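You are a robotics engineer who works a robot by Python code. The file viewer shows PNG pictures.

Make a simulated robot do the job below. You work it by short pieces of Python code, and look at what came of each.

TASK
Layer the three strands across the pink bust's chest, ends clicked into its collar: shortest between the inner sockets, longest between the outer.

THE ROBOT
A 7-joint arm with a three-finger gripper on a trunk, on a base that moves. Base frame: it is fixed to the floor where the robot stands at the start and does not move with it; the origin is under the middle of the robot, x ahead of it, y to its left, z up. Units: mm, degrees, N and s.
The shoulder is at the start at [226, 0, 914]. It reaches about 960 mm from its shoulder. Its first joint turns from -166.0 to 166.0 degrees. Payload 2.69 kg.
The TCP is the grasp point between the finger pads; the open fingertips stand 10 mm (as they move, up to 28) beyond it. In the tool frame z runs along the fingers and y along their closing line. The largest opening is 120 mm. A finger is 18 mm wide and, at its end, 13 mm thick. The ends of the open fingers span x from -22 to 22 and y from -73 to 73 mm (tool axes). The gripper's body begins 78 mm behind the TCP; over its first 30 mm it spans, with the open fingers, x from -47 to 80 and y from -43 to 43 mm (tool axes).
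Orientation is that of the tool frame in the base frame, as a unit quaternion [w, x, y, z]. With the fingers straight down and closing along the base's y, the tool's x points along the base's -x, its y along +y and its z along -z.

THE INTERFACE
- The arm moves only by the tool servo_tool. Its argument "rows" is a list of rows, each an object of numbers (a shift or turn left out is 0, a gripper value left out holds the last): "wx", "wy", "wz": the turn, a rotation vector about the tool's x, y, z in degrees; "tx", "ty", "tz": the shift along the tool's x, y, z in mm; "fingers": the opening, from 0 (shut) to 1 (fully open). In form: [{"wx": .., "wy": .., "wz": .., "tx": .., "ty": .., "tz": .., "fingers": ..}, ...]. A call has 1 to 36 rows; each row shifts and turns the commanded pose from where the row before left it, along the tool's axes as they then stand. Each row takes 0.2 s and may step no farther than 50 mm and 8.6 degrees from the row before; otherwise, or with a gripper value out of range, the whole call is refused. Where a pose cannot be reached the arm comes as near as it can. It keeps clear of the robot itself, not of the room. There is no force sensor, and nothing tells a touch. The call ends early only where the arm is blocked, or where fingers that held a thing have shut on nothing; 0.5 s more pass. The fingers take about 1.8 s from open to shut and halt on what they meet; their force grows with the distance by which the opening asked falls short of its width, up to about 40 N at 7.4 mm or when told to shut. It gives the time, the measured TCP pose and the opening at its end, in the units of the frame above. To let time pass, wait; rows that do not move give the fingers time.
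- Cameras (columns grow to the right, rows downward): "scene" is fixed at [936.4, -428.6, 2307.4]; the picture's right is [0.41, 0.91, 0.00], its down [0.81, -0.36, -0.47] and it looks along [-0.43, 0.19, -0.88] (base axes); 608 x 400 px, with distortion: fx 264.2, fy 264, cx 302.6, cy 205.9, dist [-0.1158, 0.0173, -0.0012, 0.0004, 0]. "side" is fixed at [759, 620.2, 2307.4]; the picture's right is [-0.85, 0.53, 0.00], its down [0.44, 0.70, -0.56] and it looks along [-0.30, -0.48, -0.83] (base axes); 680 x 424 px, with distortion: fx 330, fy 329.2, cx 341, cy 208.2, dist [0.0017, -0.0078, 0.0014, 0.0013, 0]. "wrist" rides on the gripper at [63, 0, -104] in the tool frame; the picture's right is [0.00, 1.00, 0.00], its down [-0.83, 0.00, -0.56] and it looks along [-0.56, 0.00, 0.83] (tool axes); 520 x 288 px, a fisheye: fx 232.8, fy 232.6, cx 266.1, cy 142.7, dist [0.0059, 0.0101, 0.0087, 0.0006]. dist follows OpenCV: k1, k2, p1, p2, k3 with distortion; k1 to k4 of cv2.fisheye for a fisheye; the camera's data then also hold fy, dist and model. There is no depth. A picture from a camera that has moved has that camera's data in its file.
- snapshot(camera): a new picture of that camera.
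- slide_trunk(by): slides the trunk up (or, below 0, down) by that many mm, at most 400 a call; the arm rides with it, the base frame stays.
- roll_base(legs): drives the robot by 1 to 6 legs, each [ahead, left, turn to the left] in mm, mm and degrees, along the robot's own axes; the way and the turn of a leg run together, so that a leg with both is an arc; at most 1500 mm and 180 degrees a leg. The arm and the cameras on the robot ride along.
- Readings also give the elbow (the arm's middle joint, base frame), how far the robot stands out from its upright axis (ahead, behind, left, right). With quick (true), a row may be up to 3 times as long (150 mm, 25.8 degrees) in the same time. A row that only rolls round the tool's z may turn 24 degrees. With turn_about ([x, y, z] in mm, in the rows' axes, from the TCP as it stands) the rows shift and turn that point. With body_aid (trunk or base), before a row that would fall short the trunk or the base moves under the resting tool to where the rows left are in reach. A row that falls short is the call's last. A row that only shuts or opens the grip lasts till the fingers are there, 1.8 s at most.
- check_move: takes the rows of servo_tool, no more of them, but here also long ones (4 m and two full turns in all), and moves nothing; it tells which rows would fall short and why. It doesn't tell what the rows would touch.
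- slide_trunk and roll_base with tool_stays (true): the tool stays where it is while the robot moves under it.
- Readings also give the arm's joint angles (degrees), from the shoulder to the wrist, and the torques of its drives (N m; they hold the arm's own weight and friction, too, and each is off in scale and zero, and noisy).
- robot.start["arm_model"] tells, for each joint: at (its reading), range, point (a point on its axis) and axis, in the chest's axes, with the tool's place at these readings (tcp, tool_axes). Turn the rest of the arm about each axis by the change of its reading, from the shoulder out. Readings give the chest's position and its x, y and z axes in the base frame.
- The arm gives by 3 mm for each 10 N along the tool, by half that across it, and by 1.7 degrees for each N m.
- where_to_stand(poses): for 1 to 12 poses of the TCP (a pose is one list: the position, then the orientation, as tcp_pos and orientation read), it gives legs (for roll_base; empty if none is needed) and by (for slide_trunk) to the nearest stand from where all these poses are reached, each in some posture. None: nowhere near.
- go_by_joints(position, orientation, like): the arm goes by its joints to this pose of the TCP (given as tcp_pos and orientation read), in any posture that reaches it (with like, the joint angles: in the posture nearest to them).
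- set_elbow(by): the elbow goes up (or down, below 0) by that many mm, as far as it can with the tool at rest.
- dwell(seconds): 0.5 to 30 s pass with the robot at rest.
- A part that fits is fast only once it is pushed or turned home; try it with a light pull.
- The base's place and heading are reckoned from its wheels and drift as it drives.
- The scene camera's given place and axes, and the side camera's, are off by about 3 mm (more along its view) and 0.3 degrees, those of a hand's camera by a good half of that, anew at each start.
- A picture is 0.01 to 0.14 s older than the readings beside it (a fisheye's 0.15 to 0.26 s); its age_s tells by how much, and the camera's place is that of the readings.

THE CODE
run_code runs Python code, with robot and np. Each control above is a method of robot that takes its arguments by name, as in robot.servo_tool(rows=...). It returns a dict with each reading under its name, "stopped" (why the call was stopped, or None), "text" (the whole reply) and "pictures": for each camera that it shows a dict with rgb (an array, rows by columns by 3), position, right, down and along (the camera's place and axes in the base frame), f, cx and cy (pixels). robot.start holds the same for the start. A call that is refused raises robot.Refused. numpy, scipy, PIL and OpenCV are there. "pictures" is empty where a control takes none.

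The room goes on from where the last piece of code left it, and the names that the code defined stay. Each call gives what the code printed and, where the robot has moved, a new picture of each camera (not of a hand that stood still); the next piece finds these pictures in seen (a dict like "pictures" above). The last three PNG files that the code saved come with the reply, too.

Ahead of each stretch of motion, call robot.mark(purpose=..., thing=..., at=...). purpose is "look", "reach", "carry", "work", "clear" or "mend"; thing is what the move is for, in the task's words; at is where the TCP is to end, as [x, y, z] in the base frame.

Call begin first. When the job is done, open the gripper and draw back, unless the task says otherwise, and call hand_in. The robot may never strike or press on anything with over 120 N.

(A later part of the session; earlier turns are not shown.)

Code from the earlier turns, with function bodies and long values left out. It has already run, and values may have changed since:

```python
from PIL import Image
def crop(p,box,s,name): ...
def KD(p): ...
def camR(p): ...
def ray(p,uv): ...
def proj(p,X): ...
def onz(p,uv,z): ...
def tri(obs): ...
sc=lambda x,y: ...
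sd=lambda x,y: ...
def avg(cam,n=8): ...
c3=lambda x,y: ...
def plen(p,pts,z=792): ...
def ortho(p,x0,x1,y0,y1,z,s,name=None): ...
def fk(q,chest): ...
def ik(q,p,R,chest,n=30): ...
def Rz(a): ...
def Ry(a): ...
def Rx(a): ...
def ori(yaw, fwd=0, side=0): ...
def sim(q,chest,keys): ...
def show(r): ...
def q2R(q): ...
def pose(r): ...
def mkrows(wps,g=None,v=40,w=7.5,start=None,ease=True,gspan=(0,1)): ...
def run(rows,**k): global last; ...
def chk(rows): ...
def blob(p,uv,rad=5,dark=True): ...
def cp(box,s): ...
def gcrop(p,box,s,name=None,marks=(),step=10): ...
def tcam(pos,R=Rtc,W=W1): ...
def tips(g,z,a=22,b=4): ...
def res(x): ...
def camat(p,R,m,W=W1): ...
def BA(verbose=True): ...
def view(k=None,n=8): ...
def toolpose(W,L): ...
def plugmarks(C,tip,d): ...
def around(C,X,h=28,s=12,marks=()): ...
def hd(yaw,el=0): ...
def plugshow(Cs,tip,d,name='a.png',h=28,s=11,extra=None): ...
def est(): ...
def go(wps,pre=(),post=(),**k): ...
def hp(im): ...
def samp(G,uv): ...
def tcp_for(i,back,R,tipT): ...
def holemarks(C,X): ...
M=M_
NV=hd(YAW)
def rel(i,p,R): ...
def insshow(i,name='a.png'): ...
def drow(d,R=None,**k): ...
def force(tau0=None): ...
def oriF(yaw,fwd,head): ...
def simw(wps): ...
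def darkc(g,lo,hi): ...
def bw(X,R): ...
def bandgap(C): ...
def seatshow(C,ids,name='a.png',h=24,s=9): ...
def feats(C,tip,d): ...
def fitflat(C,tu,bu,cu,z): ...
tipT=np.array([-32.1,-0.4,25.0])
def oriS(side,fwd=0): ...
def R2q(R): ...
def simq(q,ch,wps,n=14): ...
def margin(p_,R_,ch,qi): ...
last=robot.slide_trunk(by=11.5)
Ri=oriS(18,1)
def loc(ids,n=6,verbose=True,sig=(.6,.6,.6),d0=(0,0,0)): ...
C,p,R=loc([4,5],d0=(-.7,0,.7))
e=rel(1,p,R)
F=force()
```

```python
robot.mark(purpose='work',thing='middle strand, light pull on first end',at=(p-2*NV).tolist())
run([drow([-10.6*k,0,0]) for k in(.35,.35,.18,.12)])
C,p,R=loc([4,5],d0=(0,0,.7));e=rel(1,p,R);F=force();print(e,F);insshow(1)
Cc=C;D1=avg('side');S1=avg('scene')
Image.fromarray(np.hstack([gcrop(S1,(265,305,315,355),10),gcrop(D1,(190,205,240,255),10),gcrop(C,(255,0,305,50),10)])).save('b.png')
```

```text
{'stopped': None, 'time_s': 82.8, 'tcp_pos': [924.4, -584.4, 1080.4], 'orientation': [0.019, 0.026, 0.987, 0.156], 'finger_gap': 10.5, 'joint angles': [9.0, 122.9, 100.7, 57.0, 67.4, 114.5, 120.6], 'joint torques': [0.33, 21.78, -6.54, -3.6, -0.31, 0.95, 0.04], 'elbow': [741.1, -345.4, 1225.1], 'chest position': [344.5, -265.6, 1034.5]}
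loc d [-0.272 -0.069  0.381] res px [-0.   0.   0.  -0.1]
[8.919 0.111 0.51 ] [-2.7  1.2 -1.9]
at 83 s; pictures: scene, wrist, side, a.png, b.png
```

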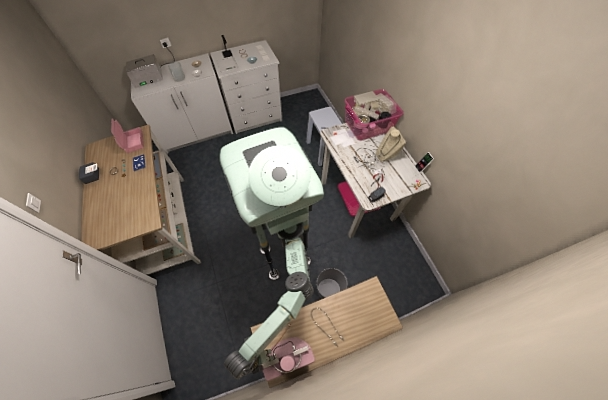

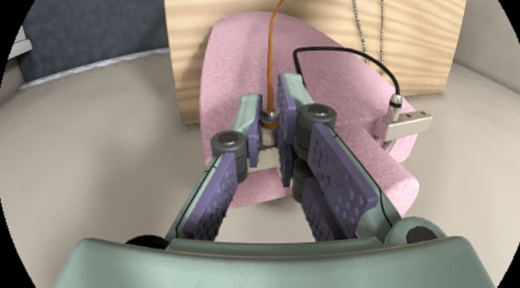

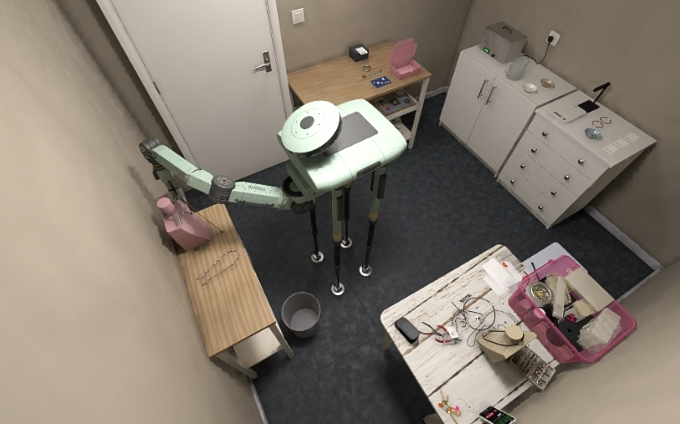

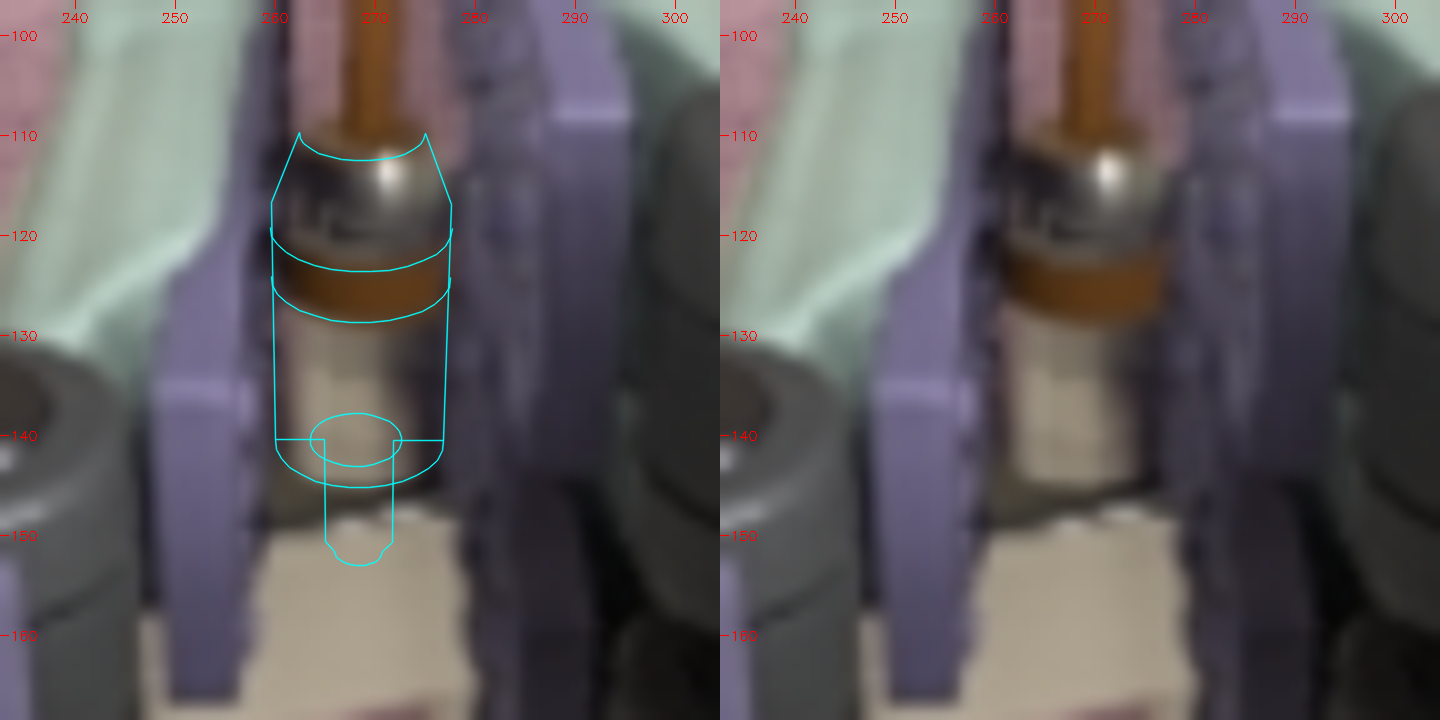

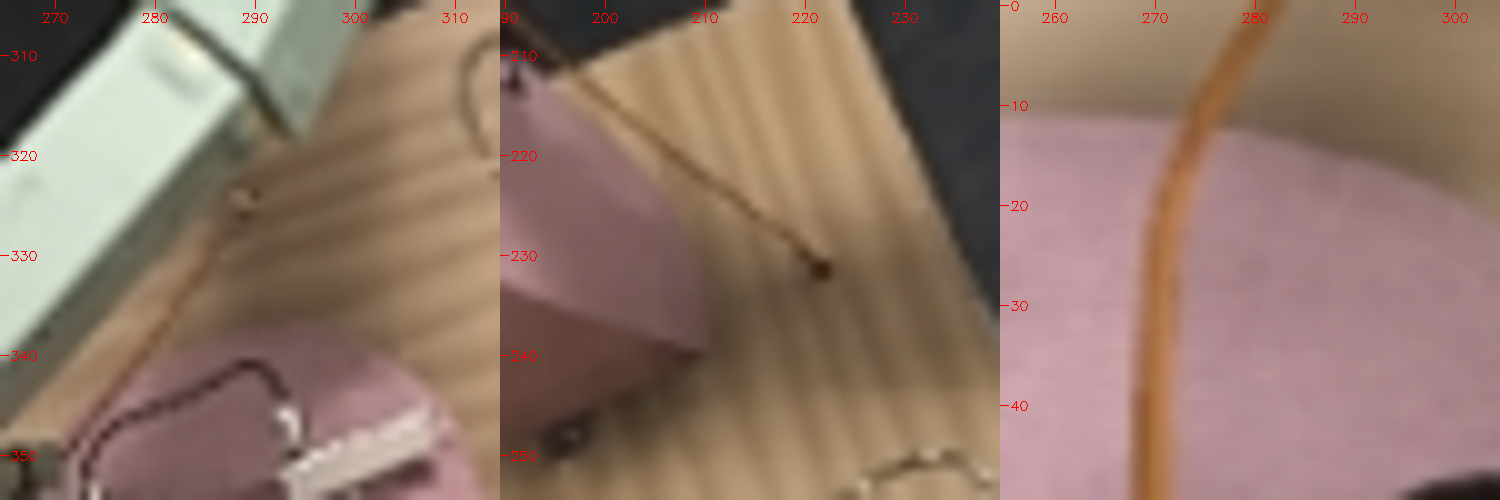

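```python
run([drow([-1.4,0,0])])
C,p,R=loc([4,5],d0=(0,0,.7));e=rel(1,p,R);F=force();print(e,F);insshow(1)
print(tri([(S1,(288.8,324.5)),(D1,(221.5,231.4))]),tri([(S1,(291,321)),(D1,(224,234))]))
```

```text
{'stopped': None, 'time_s': 83.2, 'tcp_pos': [922.7, -583.9, 1080.2], 'orientation': [0.02, 0.026, 0.987, 0.156], 'finger_gap': 10.5, 'joint angles': [8.6, 123.0, 100.5, 57.6, 67.3, 114.3, 120.2], 'joint torques': [0.51, 21.8, -7.3, -3.12, -1.02, 1.61, -0.01], 'elbow': [739.0, -344.9, 1226.8], 'chest position': [344.6, -265.7, 1034.3]}
loc d [ 1.653 -0.481  0.564] res px [-0.   0.1 -0.1 -0. ]
[ 9.227  0.813 -0.11 ] [-6.4  1.9 -1.5]
(array([ 827.813, -459.486,  802.89 ]), [array([0.2, 0.3]), array([ 0.3, -0.2])]) (array([ 819.107, -441.169,  798.715]), [array([0.5, 0.8]), array([ 0.8, -0.6])])
at 83 s; pictures: scene, wrist, side, a.png
```

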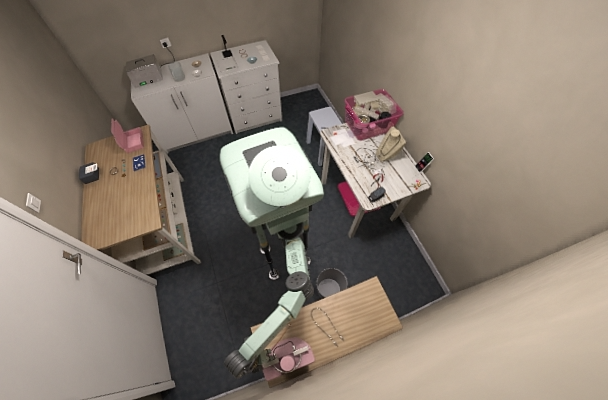

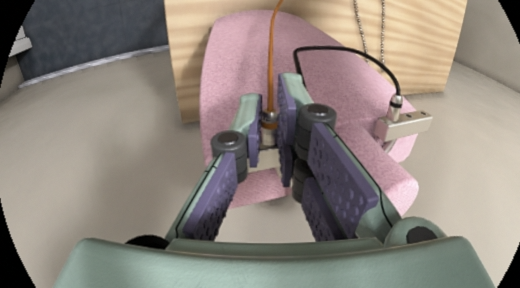

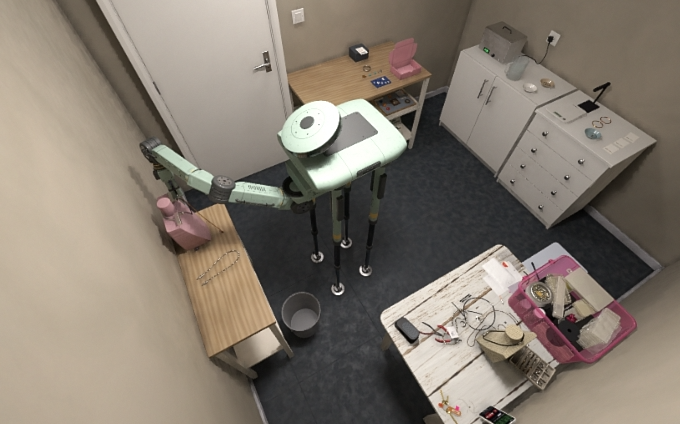

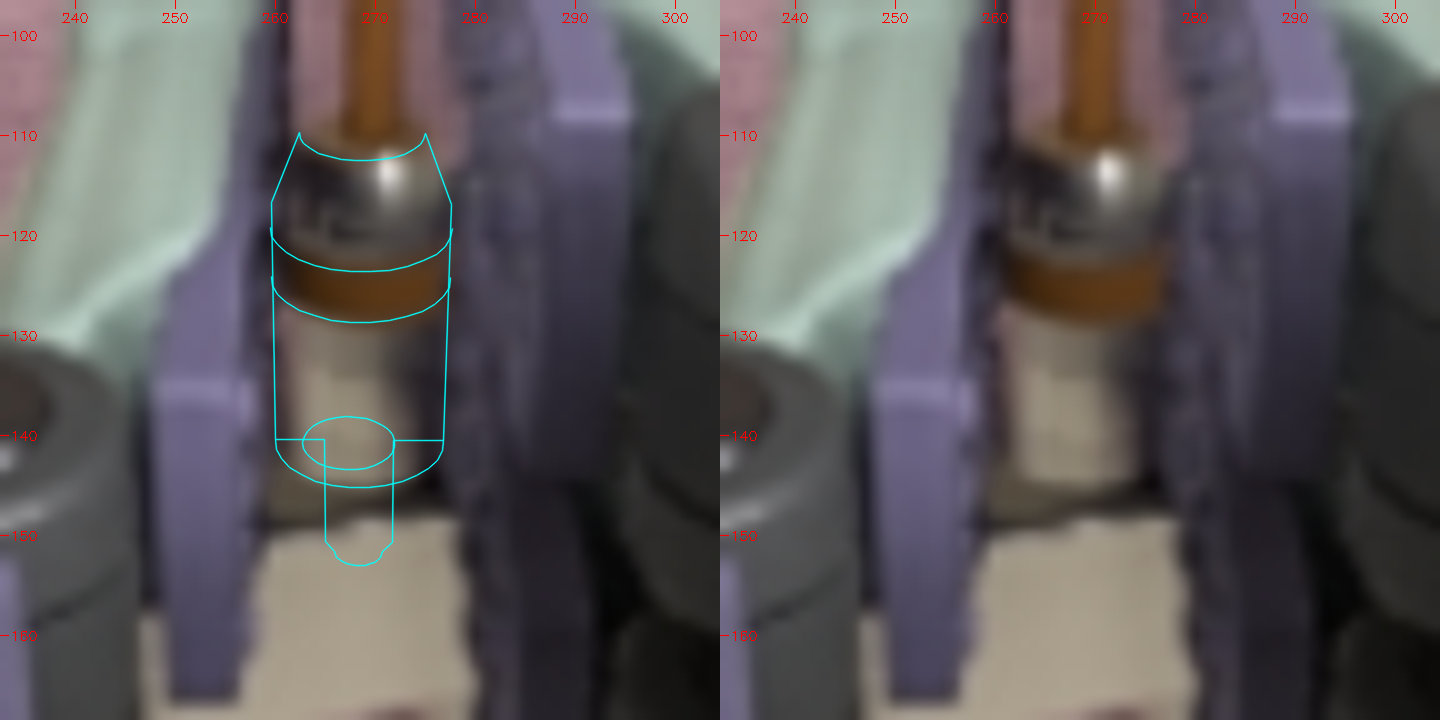

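```python
robot.mark(purpose='clear',thing='middle strand, first end',at=(p+[-8,-3,16]).tolist())
pc=p+.5*NV
rows=[drow([2.2,0,0]),{'fingers':14.5/120}]+mkrows([(pc-5*Ri[:,2]-1*NV,oriS(17.5,1.5)),(pc-16*Ri[:,2]-8*NV,oriS(14,3))],start=(pc,Ri),v=7,ease=False);chk(rows)
run(rows)
C,p,R=loc([4,5],d0=(0,0,.5));seatshow(C,[1,3],s=12)
robot.mark(purpose='reach',thing='middle strand, second end',at=[803,-412,885])
rows=mkrows([([850,-560,1105],ori(15,5,5)),([795,-440,1030],ori(75,5)),([803,-412,885],ori(116,0))],w=8.4,g=26/120,start=(p,R));chk(rows)
run(rows)
C12=view();D1=avg('side');S1=avg('scene')
Image.fromarray(around(C12,[826,-450,806],45,11)).save('b.png')
```

```text
5 every row is in reach
{'stopped': None, 'time_s': 84.8, 'tcp_pos': [914.4, -589.6, 1095.3], 'orientation': [0.033, 0.026, 0.992, 0.123], 'finger_gap': 14.1, 'joint angles': [5.9, 123.7, 95.7, 60.7, 67.4, 112.8, 117.8], 'joint torques': [-0.06, 21.16, -6.74, -4.56, 0.18, 0.42, 0.03], 'elbow': [740.5, -331.0, 1231.2], 'chest position': [343.1, -266.3, 1036.0]}
loc d [1.571 0.001 1.273] res px [-0.   0.   0.   0.1]
16 every row is in reach
{'stopped': None, 'time_s': 88.4, 'tcp_pos': [800.3, -411.2, 884.5], 'orientation': [0.002, 0.847, -0.531, -0.002], 'finger_gap': 25.8, 'joint angles': [-42.9, 108.5, 85.3, 125.1, 71.8, 83.1, -17.7], 'joint torques': [-0.38, 14.48, -9.26, -2.72, -0.06, -0.09, 0.06], 'elbow': [719.4, -62.2, 1151.4], 'chest position': [343.6, -267.8, 1034.6]}
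at 88 s; pictures: scene, wrist, side, a.png, b.png
```

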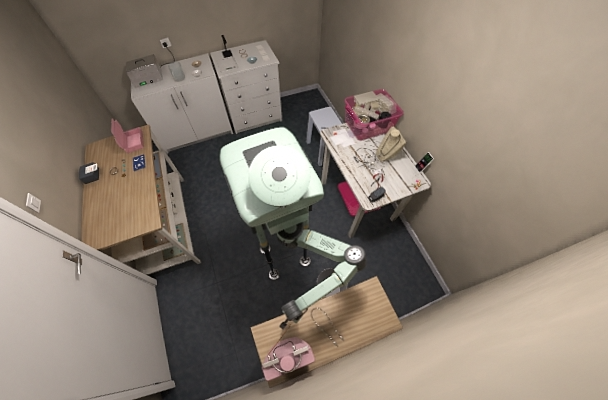

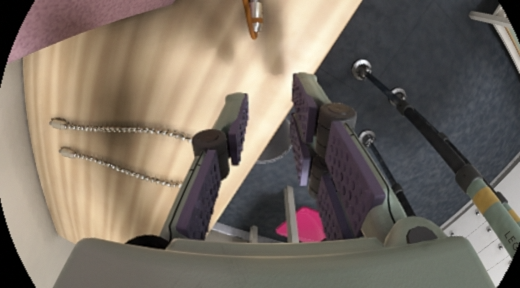

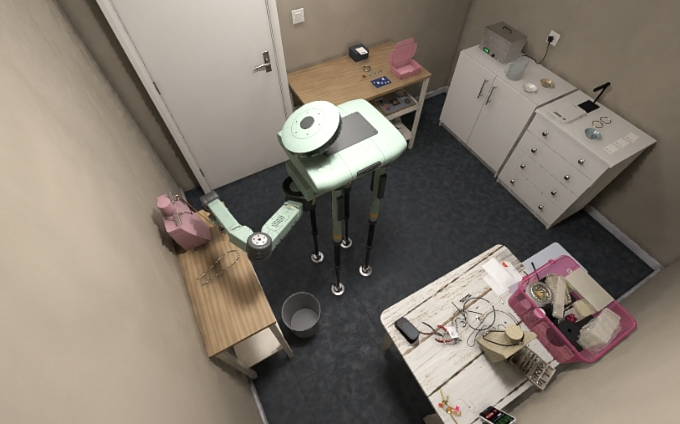

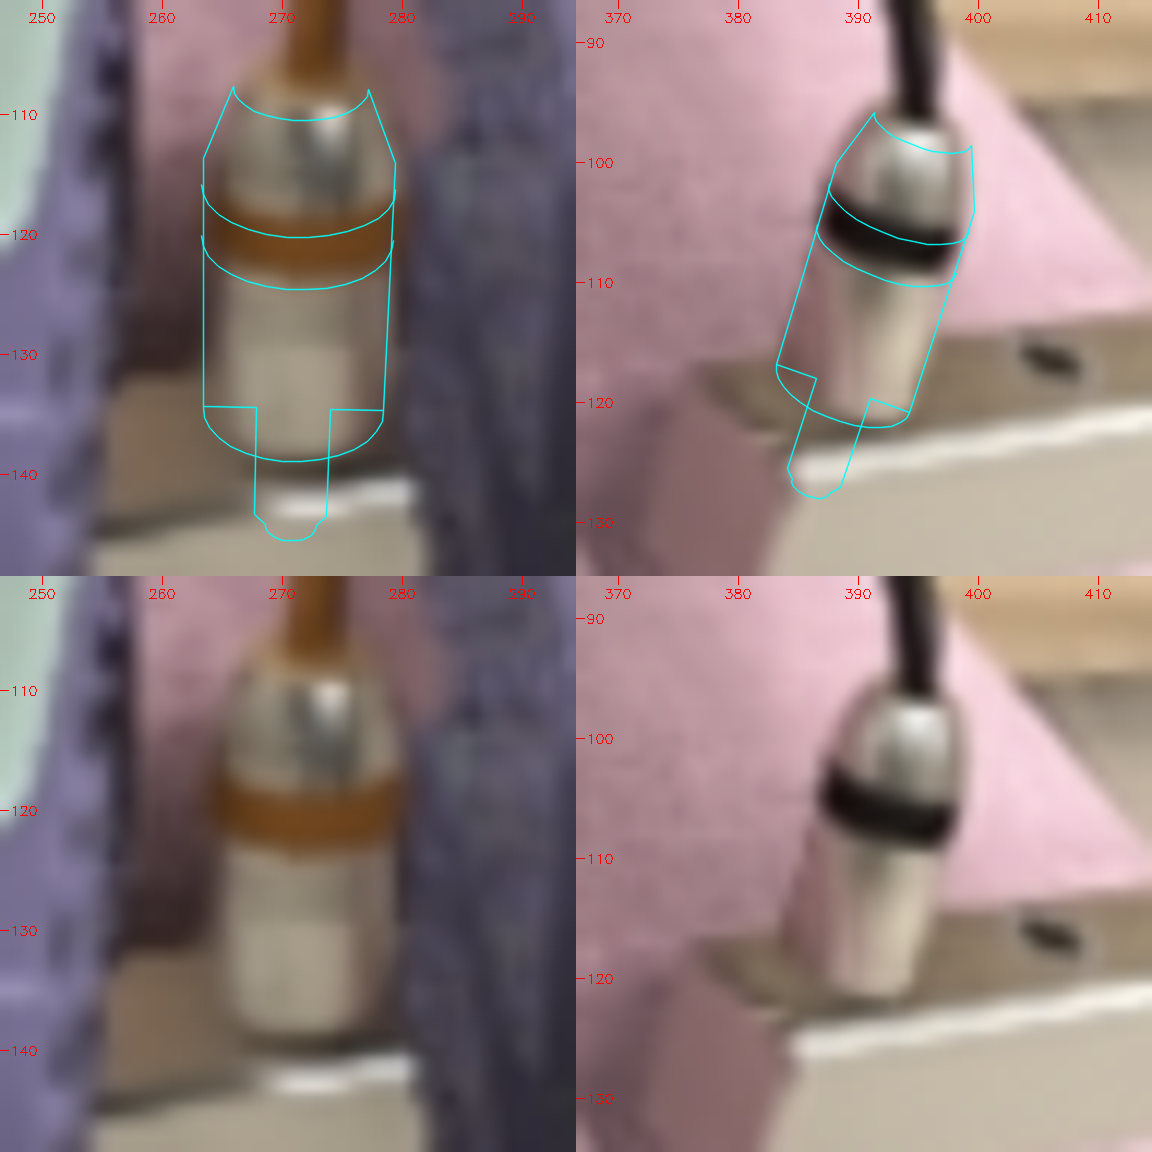

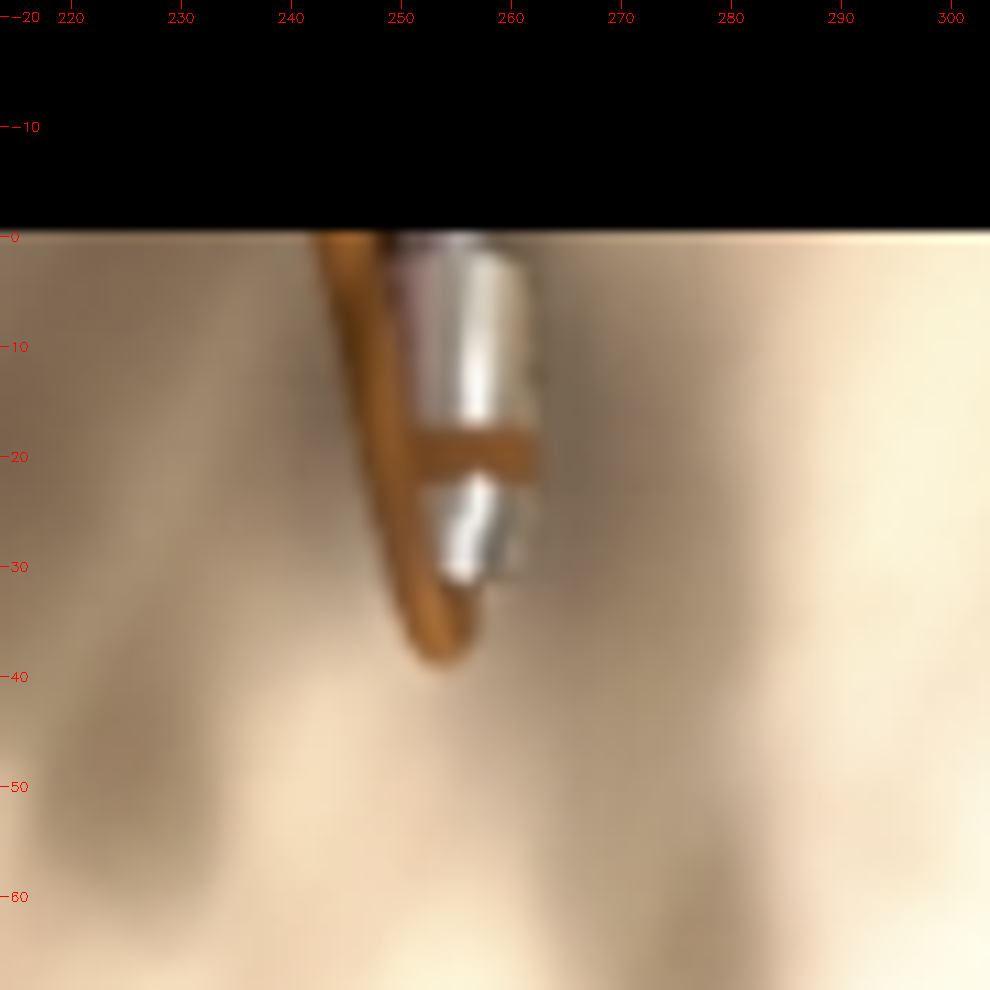

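```python
A=onz(C12,(254,36.5),815);B=np.array([921,-577,1048.]);print(A,onz(C12,(256,20),812),C12['position'])
ln=lambda z:A+(B-A)*(z-A[2])/(B[2]-A[2])
for z in(825,835,845,860):print(z,ln(z),proj(C12,ln(z)))
print(onz(C12,(249,20),834),onz(C12,(247.3,10),848),onz(C12,(245.3,0),860))
Image.fromarray(np.hstack([gcrop(S1,(255,295,325,365),9),gcrop(D1,(170,185,240,255),9)])).save('a.png')
```

```text
[ 825.483 -440.874  815.   ] [ 829.401 -452.245  812.   ] [ 828.637 -465.471  985.881]
825 [ 829.582 -446.716  825.   ] [251.495  28.405]
835 [ 833.682 -452.559  835.   ] [248.615  19.166]
845 [ 837.781 -458.401  845.   ] [245.279   8.556]
860 [ 843.931 -467.164  860.   ] [239.196 -10.567]
[ 833.268 -452.082  834.   ] [ 836.195 -458.25   848.   ] [ 838.723 -463.301  860.   ]
at 88 s; pictures: a.png
```

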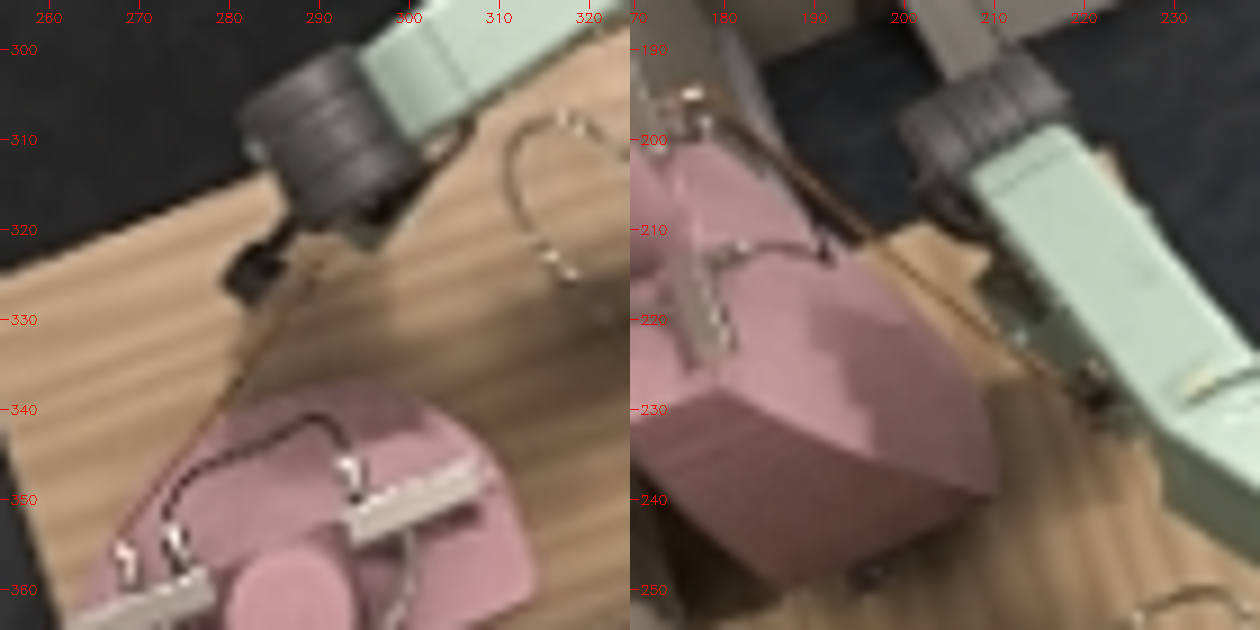

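```python
Xp=np.array([836,-457.5,845]);Rp=oriF(0,-22,120);tgt=Xp-20*Rp[:,2]
rows=mkrows([(tgt-14*Rp[:,2]+8*hd(120),oriF(0,-20,120)),(tgt,Rp)],v=16,start=est());chk(rows)
robot.mark(purpose='mend',thing='middle strand, tail lying folded under its cord',at=tgt.tolist())
run(rows)
C=view();gcrop(C,(205,40,335,180),8,'a.png',[proj(C,Xp)])
```

```text
5 every row is in reach
{'stopped': None, 'time_s': 89.9, 'tcp_pos': [832.5, -451.2, 862.0], 'orientation': [0.093, 0.849, -0.492, 0.166], 'finger_gap': 25.8, 'joint angles': [-48.7, 100.6, 86.6, 130.8, 88.8, 65.5, -24.1], 'joint torques': [-0.46, 14.33, -9.37, -1.78, 0.24, -0.76, -0.04], 'elbow': [703.5, -22.0, 1100.9], 'chest position': [343.5, -267.8, 1034.6]}
at 90 s; pictures: scene, wrist, side, a.png
```

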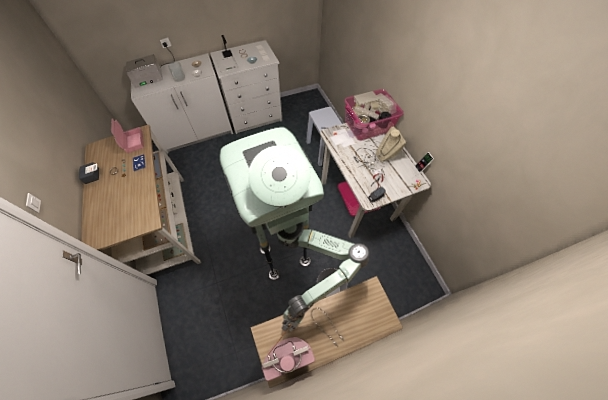

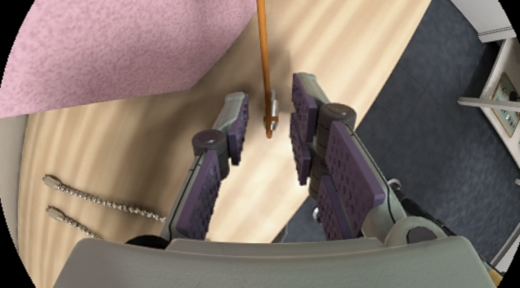

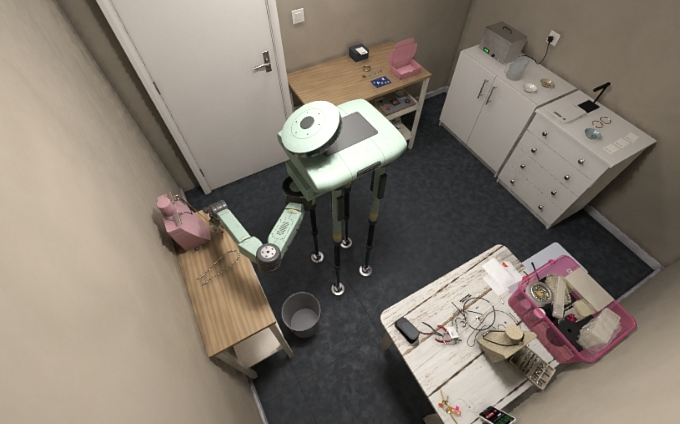

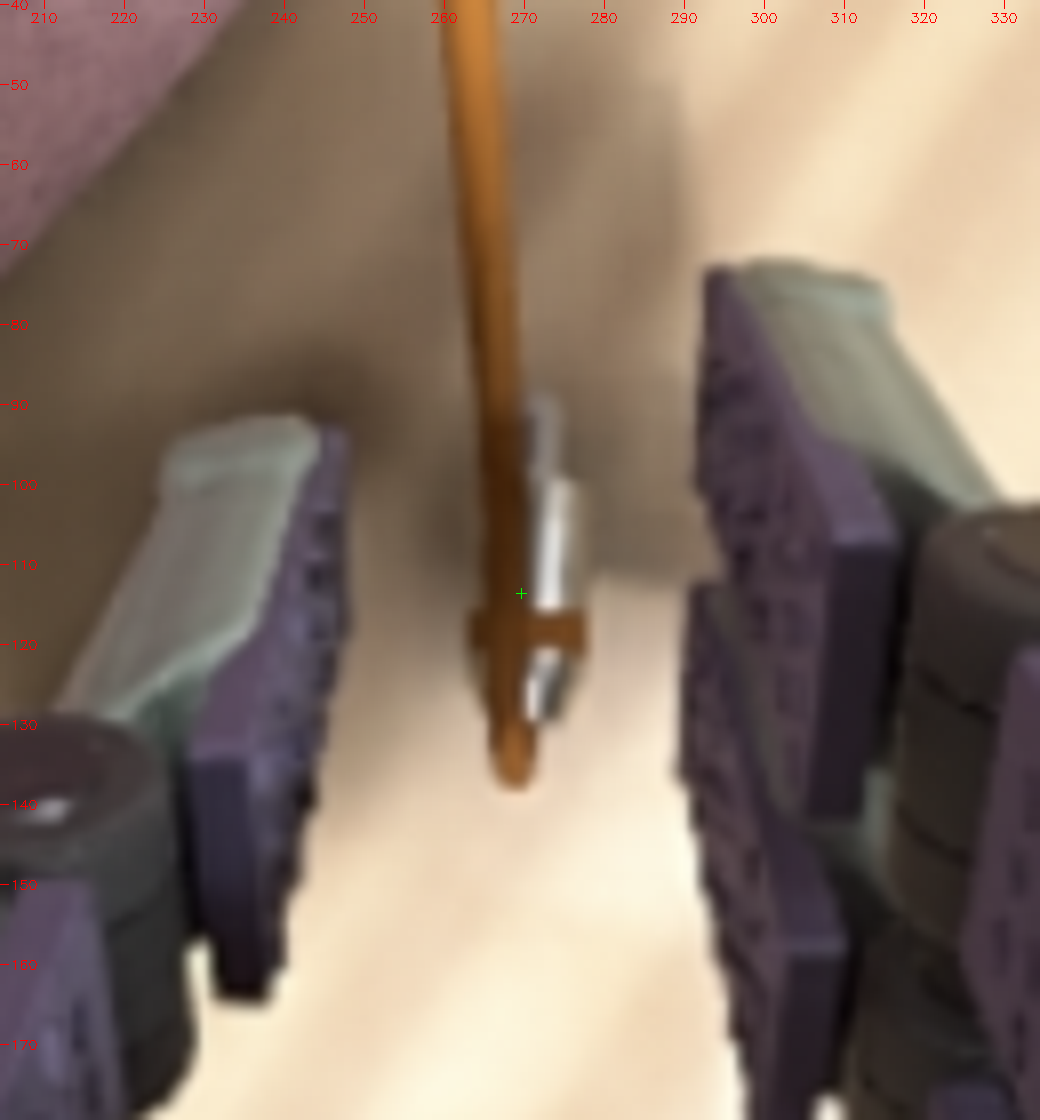

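```python
print(tri([(C12,(256,20)),(C,(270.7,118.3))]),tri([(C12,(254,36.5)),(C,(268.5,135.5))]))
def pw(X,R): return (np.array(X,float)-20*R[:,2],R)
wps=[pw([830,-482,853],oriF(0,-18,110)),pw([825,-515,850],oriF(0,-12,96)),pw([825,-545,838],oriF(0,-5,90)),pw([825,-562,833],oriF(0,0,90))]
robot.mark(purpose='mend',thing='middle strand, draw the tail out straight',at=wps[-1][0].tolist())
go(wps,pre=[{'fingers':0.0}],v=14,w=5)
C=view();gcrop(C,(205,80,335,210),8,'a.png')
```

```text
(array([ 829.554, -449.527,  775.282]), [array([ 0. , -0.1]), array([-0.1,  0.1])]) (array([ 825.024, -437.59 ,  791.155]), [array([ 0.1, -0.1]), array([-0.1,  0.1])])
{'stopped': None, 'time_s': 93.3, 'tcp_pos': [824.9, -560.3, 852.9], 'orientation': [-0.003, -0.707, 0.708, -0.004], 'finger_gap': 1.2, 'joint angles': [-16.7, 104.8, 92.8, 107.5, 76.7, 82.5, 0.5], 'joint torques': [-0.23, 17.53, -10.41, -1.89, 0.06, -0.14, -0.03], 'elbow': [787.3, -197.9, 1122.3], 'chest position': [343.5, -267.8, 1034.5]}
at 93 s; pictures: scene, wrist, side, a.png
```

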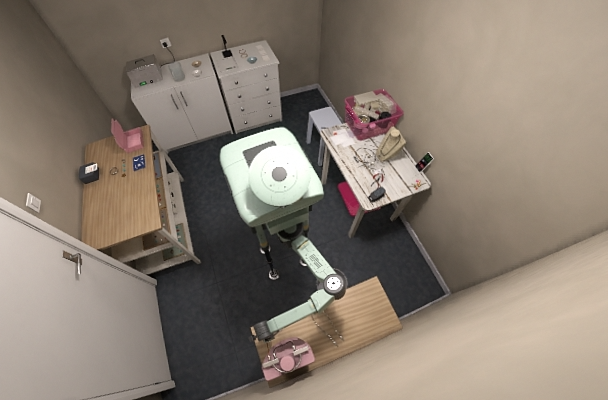

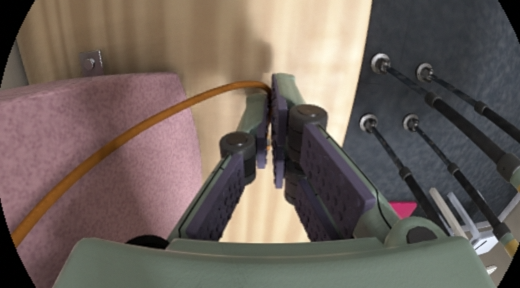

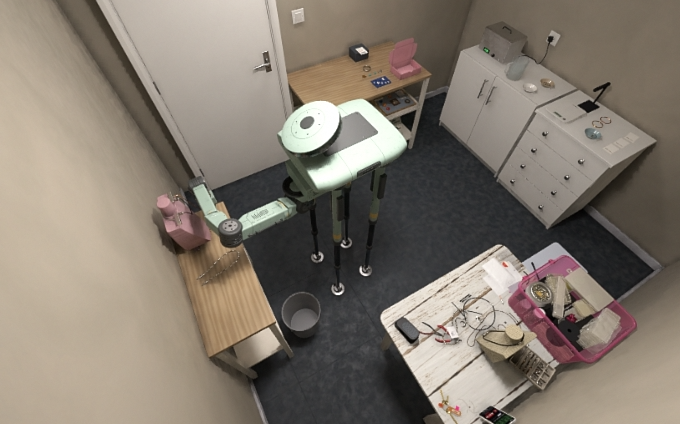

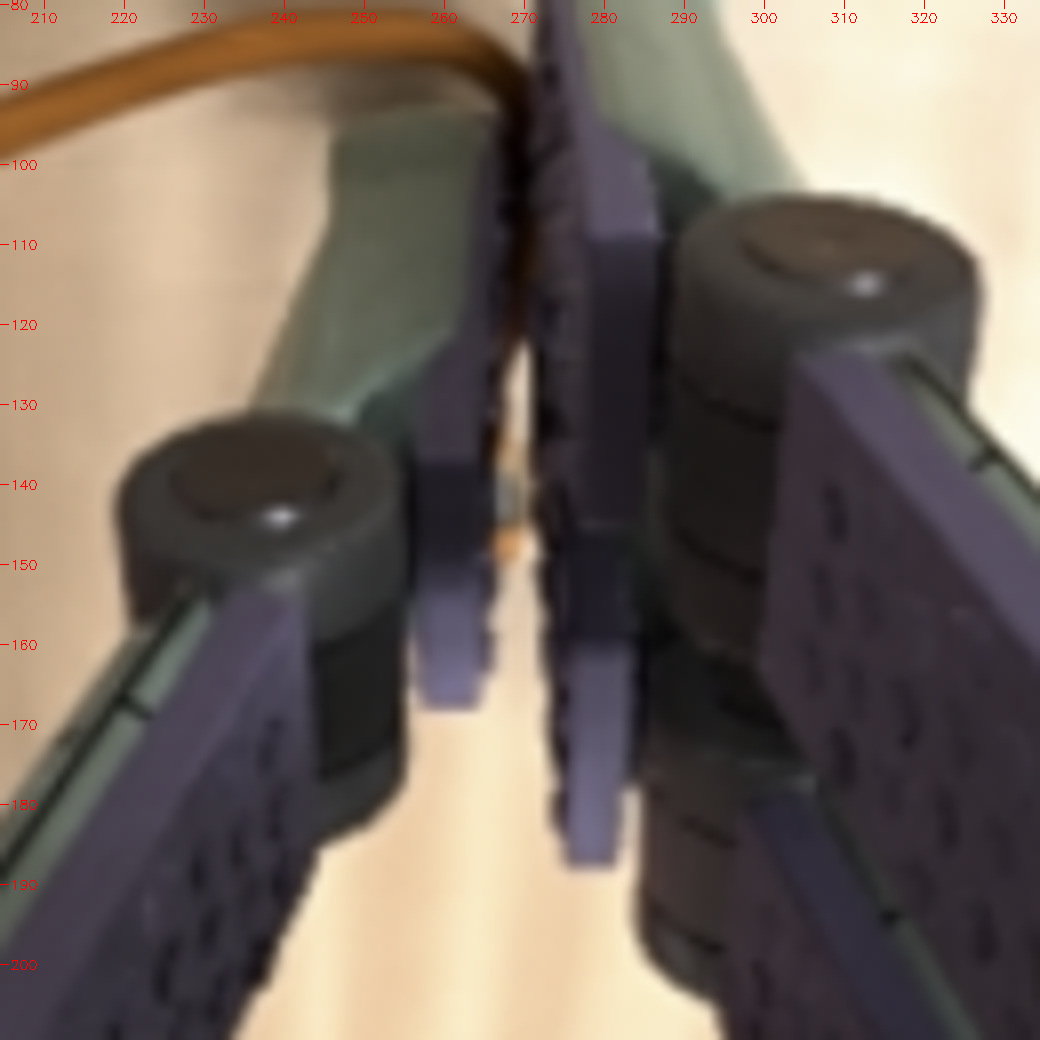

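```python
robot.mark(purpose='reach',thing='middle strand, second end',at=[826,-532,853])
go([([826,-532,853],ori(88))],pre=[{'fingers':24/120},{}],v=12)
C13=view();p,R=est();gcrop(C13,(205,60,335,180),9,'a.png')
```

```text
{'stopped': None, 'time_s': 95.3, 'tcp_pos': [826.8, -530.4, 851.8], 'orientation': [0.0, -0.696, 0.718, 0.0], 'finger_gap': 24.5, 'joint angles': [-21.1, 104.9, 92.4, 110.4, 76.6, 82.8, 3.7], 'joint torques': [-0.23, 17.48, -10.32, -1.93, -0.13, 0.07, -0.02], 'elbow': [783.5, -174.8, 1126.4], 'chest position': [343.5, -267.9, 1034.5]}
at 95 s; pictures: scene, wrist, side, a.png
```

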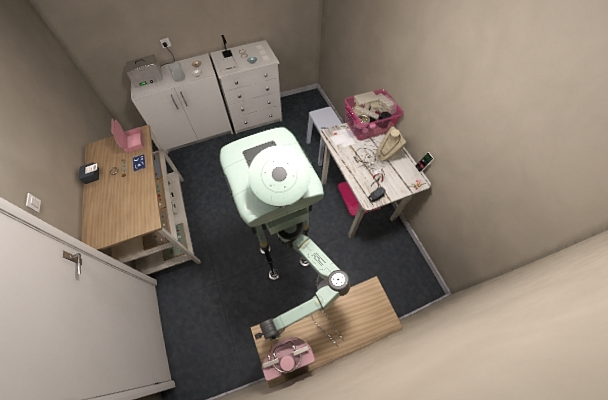

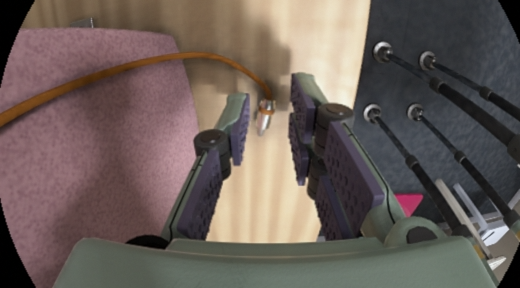

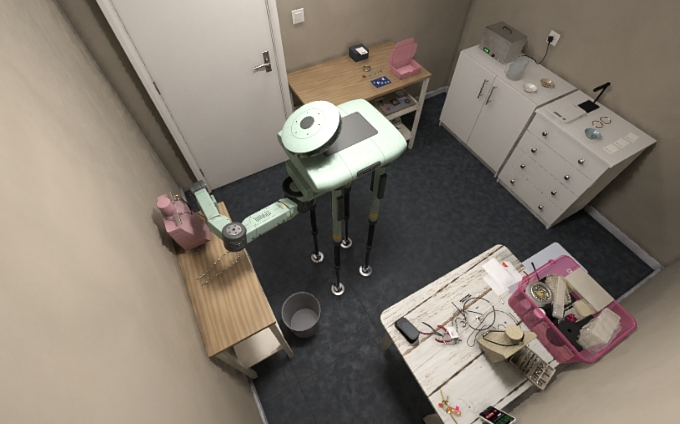

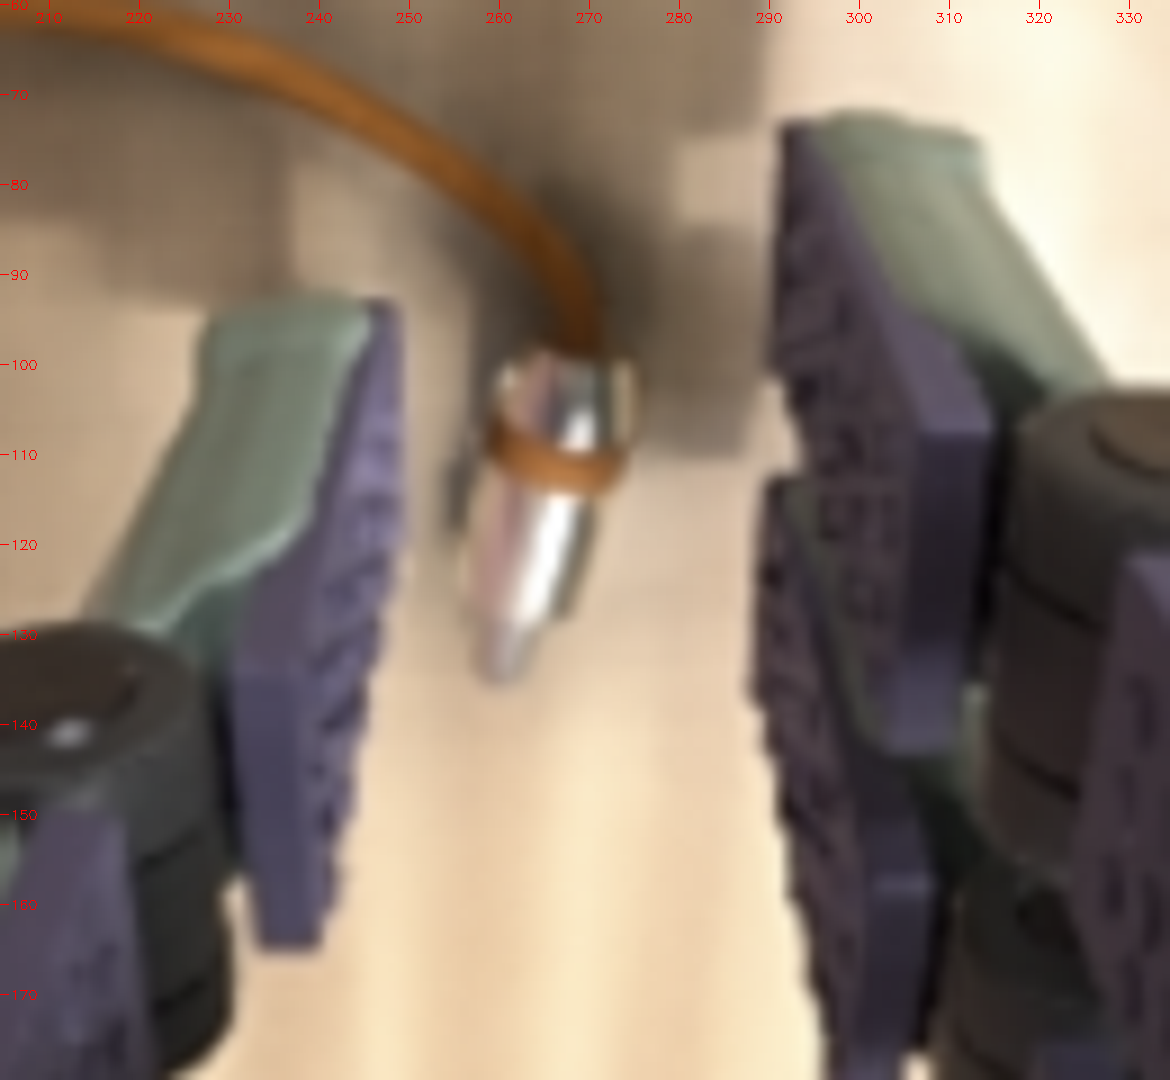

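```python
tipW,yw=fitflat(C13,(259.8,135.8),(266.2,112.0),(268.2,98.3),804.0)
Rg=ori(yw);tgt=tipW-Rg@np.array([-31.7,-0.3,24.8])
robot.mark(purpose='reach',thing='middle strand, second end',at=tgt.tolist())
go([(tgt+[0,0,8],Rg),(tgt,Rg)],v=7,w=5,start=(p,R),g=21/120,gspan=(0,.4))
C14=view();p,R=est();print(p,tgt,R.T@(tipW-p))
plugshow([C13,C14],tipW,hd(yw))
```

```text
fit [ 834.453 -497.599   76.846] [ 0.2  0.4 -0.7 -0.3  0.5 -0.1]
{'stopped': None, 'time_s': 96.8, 'tcp_pos': [827.4, -529.6, 828.6], 'orientation': [0.0, -0.621, 0.784, 0.002], 'finger_gap': 21.8, 'joint angles': [-21.0, 102.6, 94.1, 110.9, 79.4, 82.1, 14.5], 'joint torques': [0.43, 16.98, -10.18, -1.83, -0.04, -0.04, 0.01], 'elbow': [786.3, -171.2, 1109.0], 'chest position': [343.6, -267.9, 1034.5]}
[ 827.475 -529.326  830.222] [ 826.947 -528.399  828.8  ] [-32.402   0.38   26.322]
at 97 s; pictures: scene, wrist, side, a.png
```

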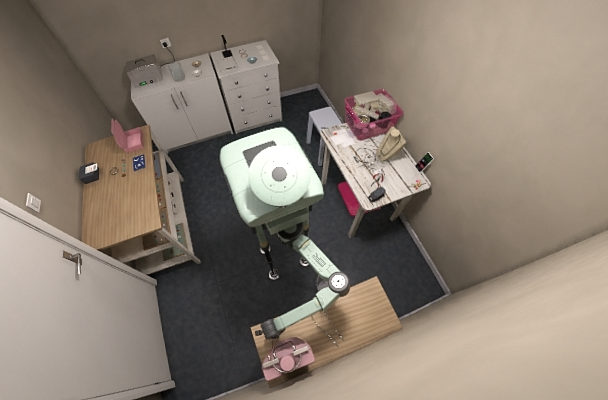

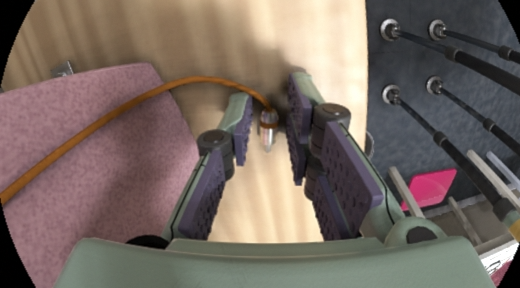

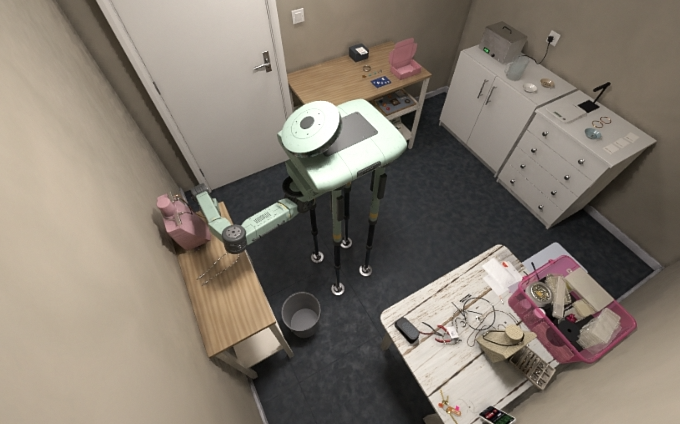

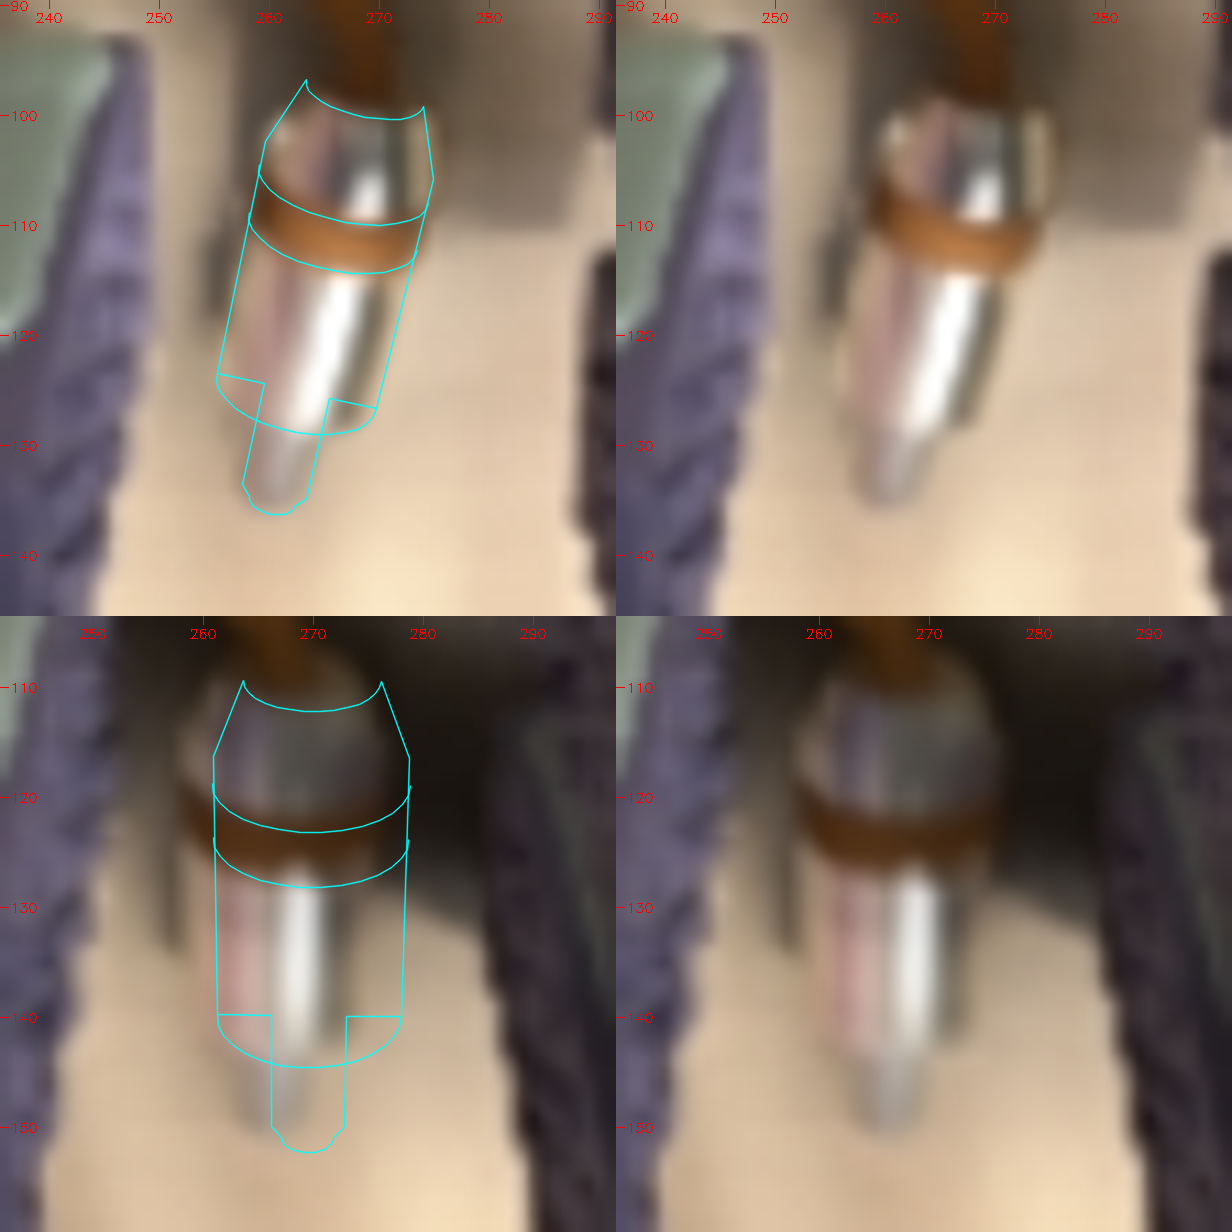

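```python
run([{'tx':0.5,'ty':-0.7},{'fingers':0.0}])
C=view();p,R=est();print(p,R.T@(tipW-p))
T=camat(np.zeros(3),np.eye(3),M,C)
plugshow([T],[-31.8,-0.5,25.2],hd(180),h=36,s=10)
```

```text
{'stopped': None, 'time_s': 99.1, 'tcp_pos': [827.3, -529.6, 828.8], 'orientation': [0.0, -0.622, 0.783, 0.003], 'finger_gap': 10.4, 'joint angles': [-21.0, 102.7, 94.1, 111.0, 79.4, 82.0, 14.4], 'joint torques': [-0.02, 17.15, -10.02, -1.87, -0.03, 0.01, 0.01], 'elbow': [783.0, -174.9, 1112.2], 'chest position': [343.5, -267.8, 1034.5]}
[ 827.243 -529.35   830.412] [-32.465   0.086  26.528]
at 99 s; pictures: scene, wrist, side, a.png
```

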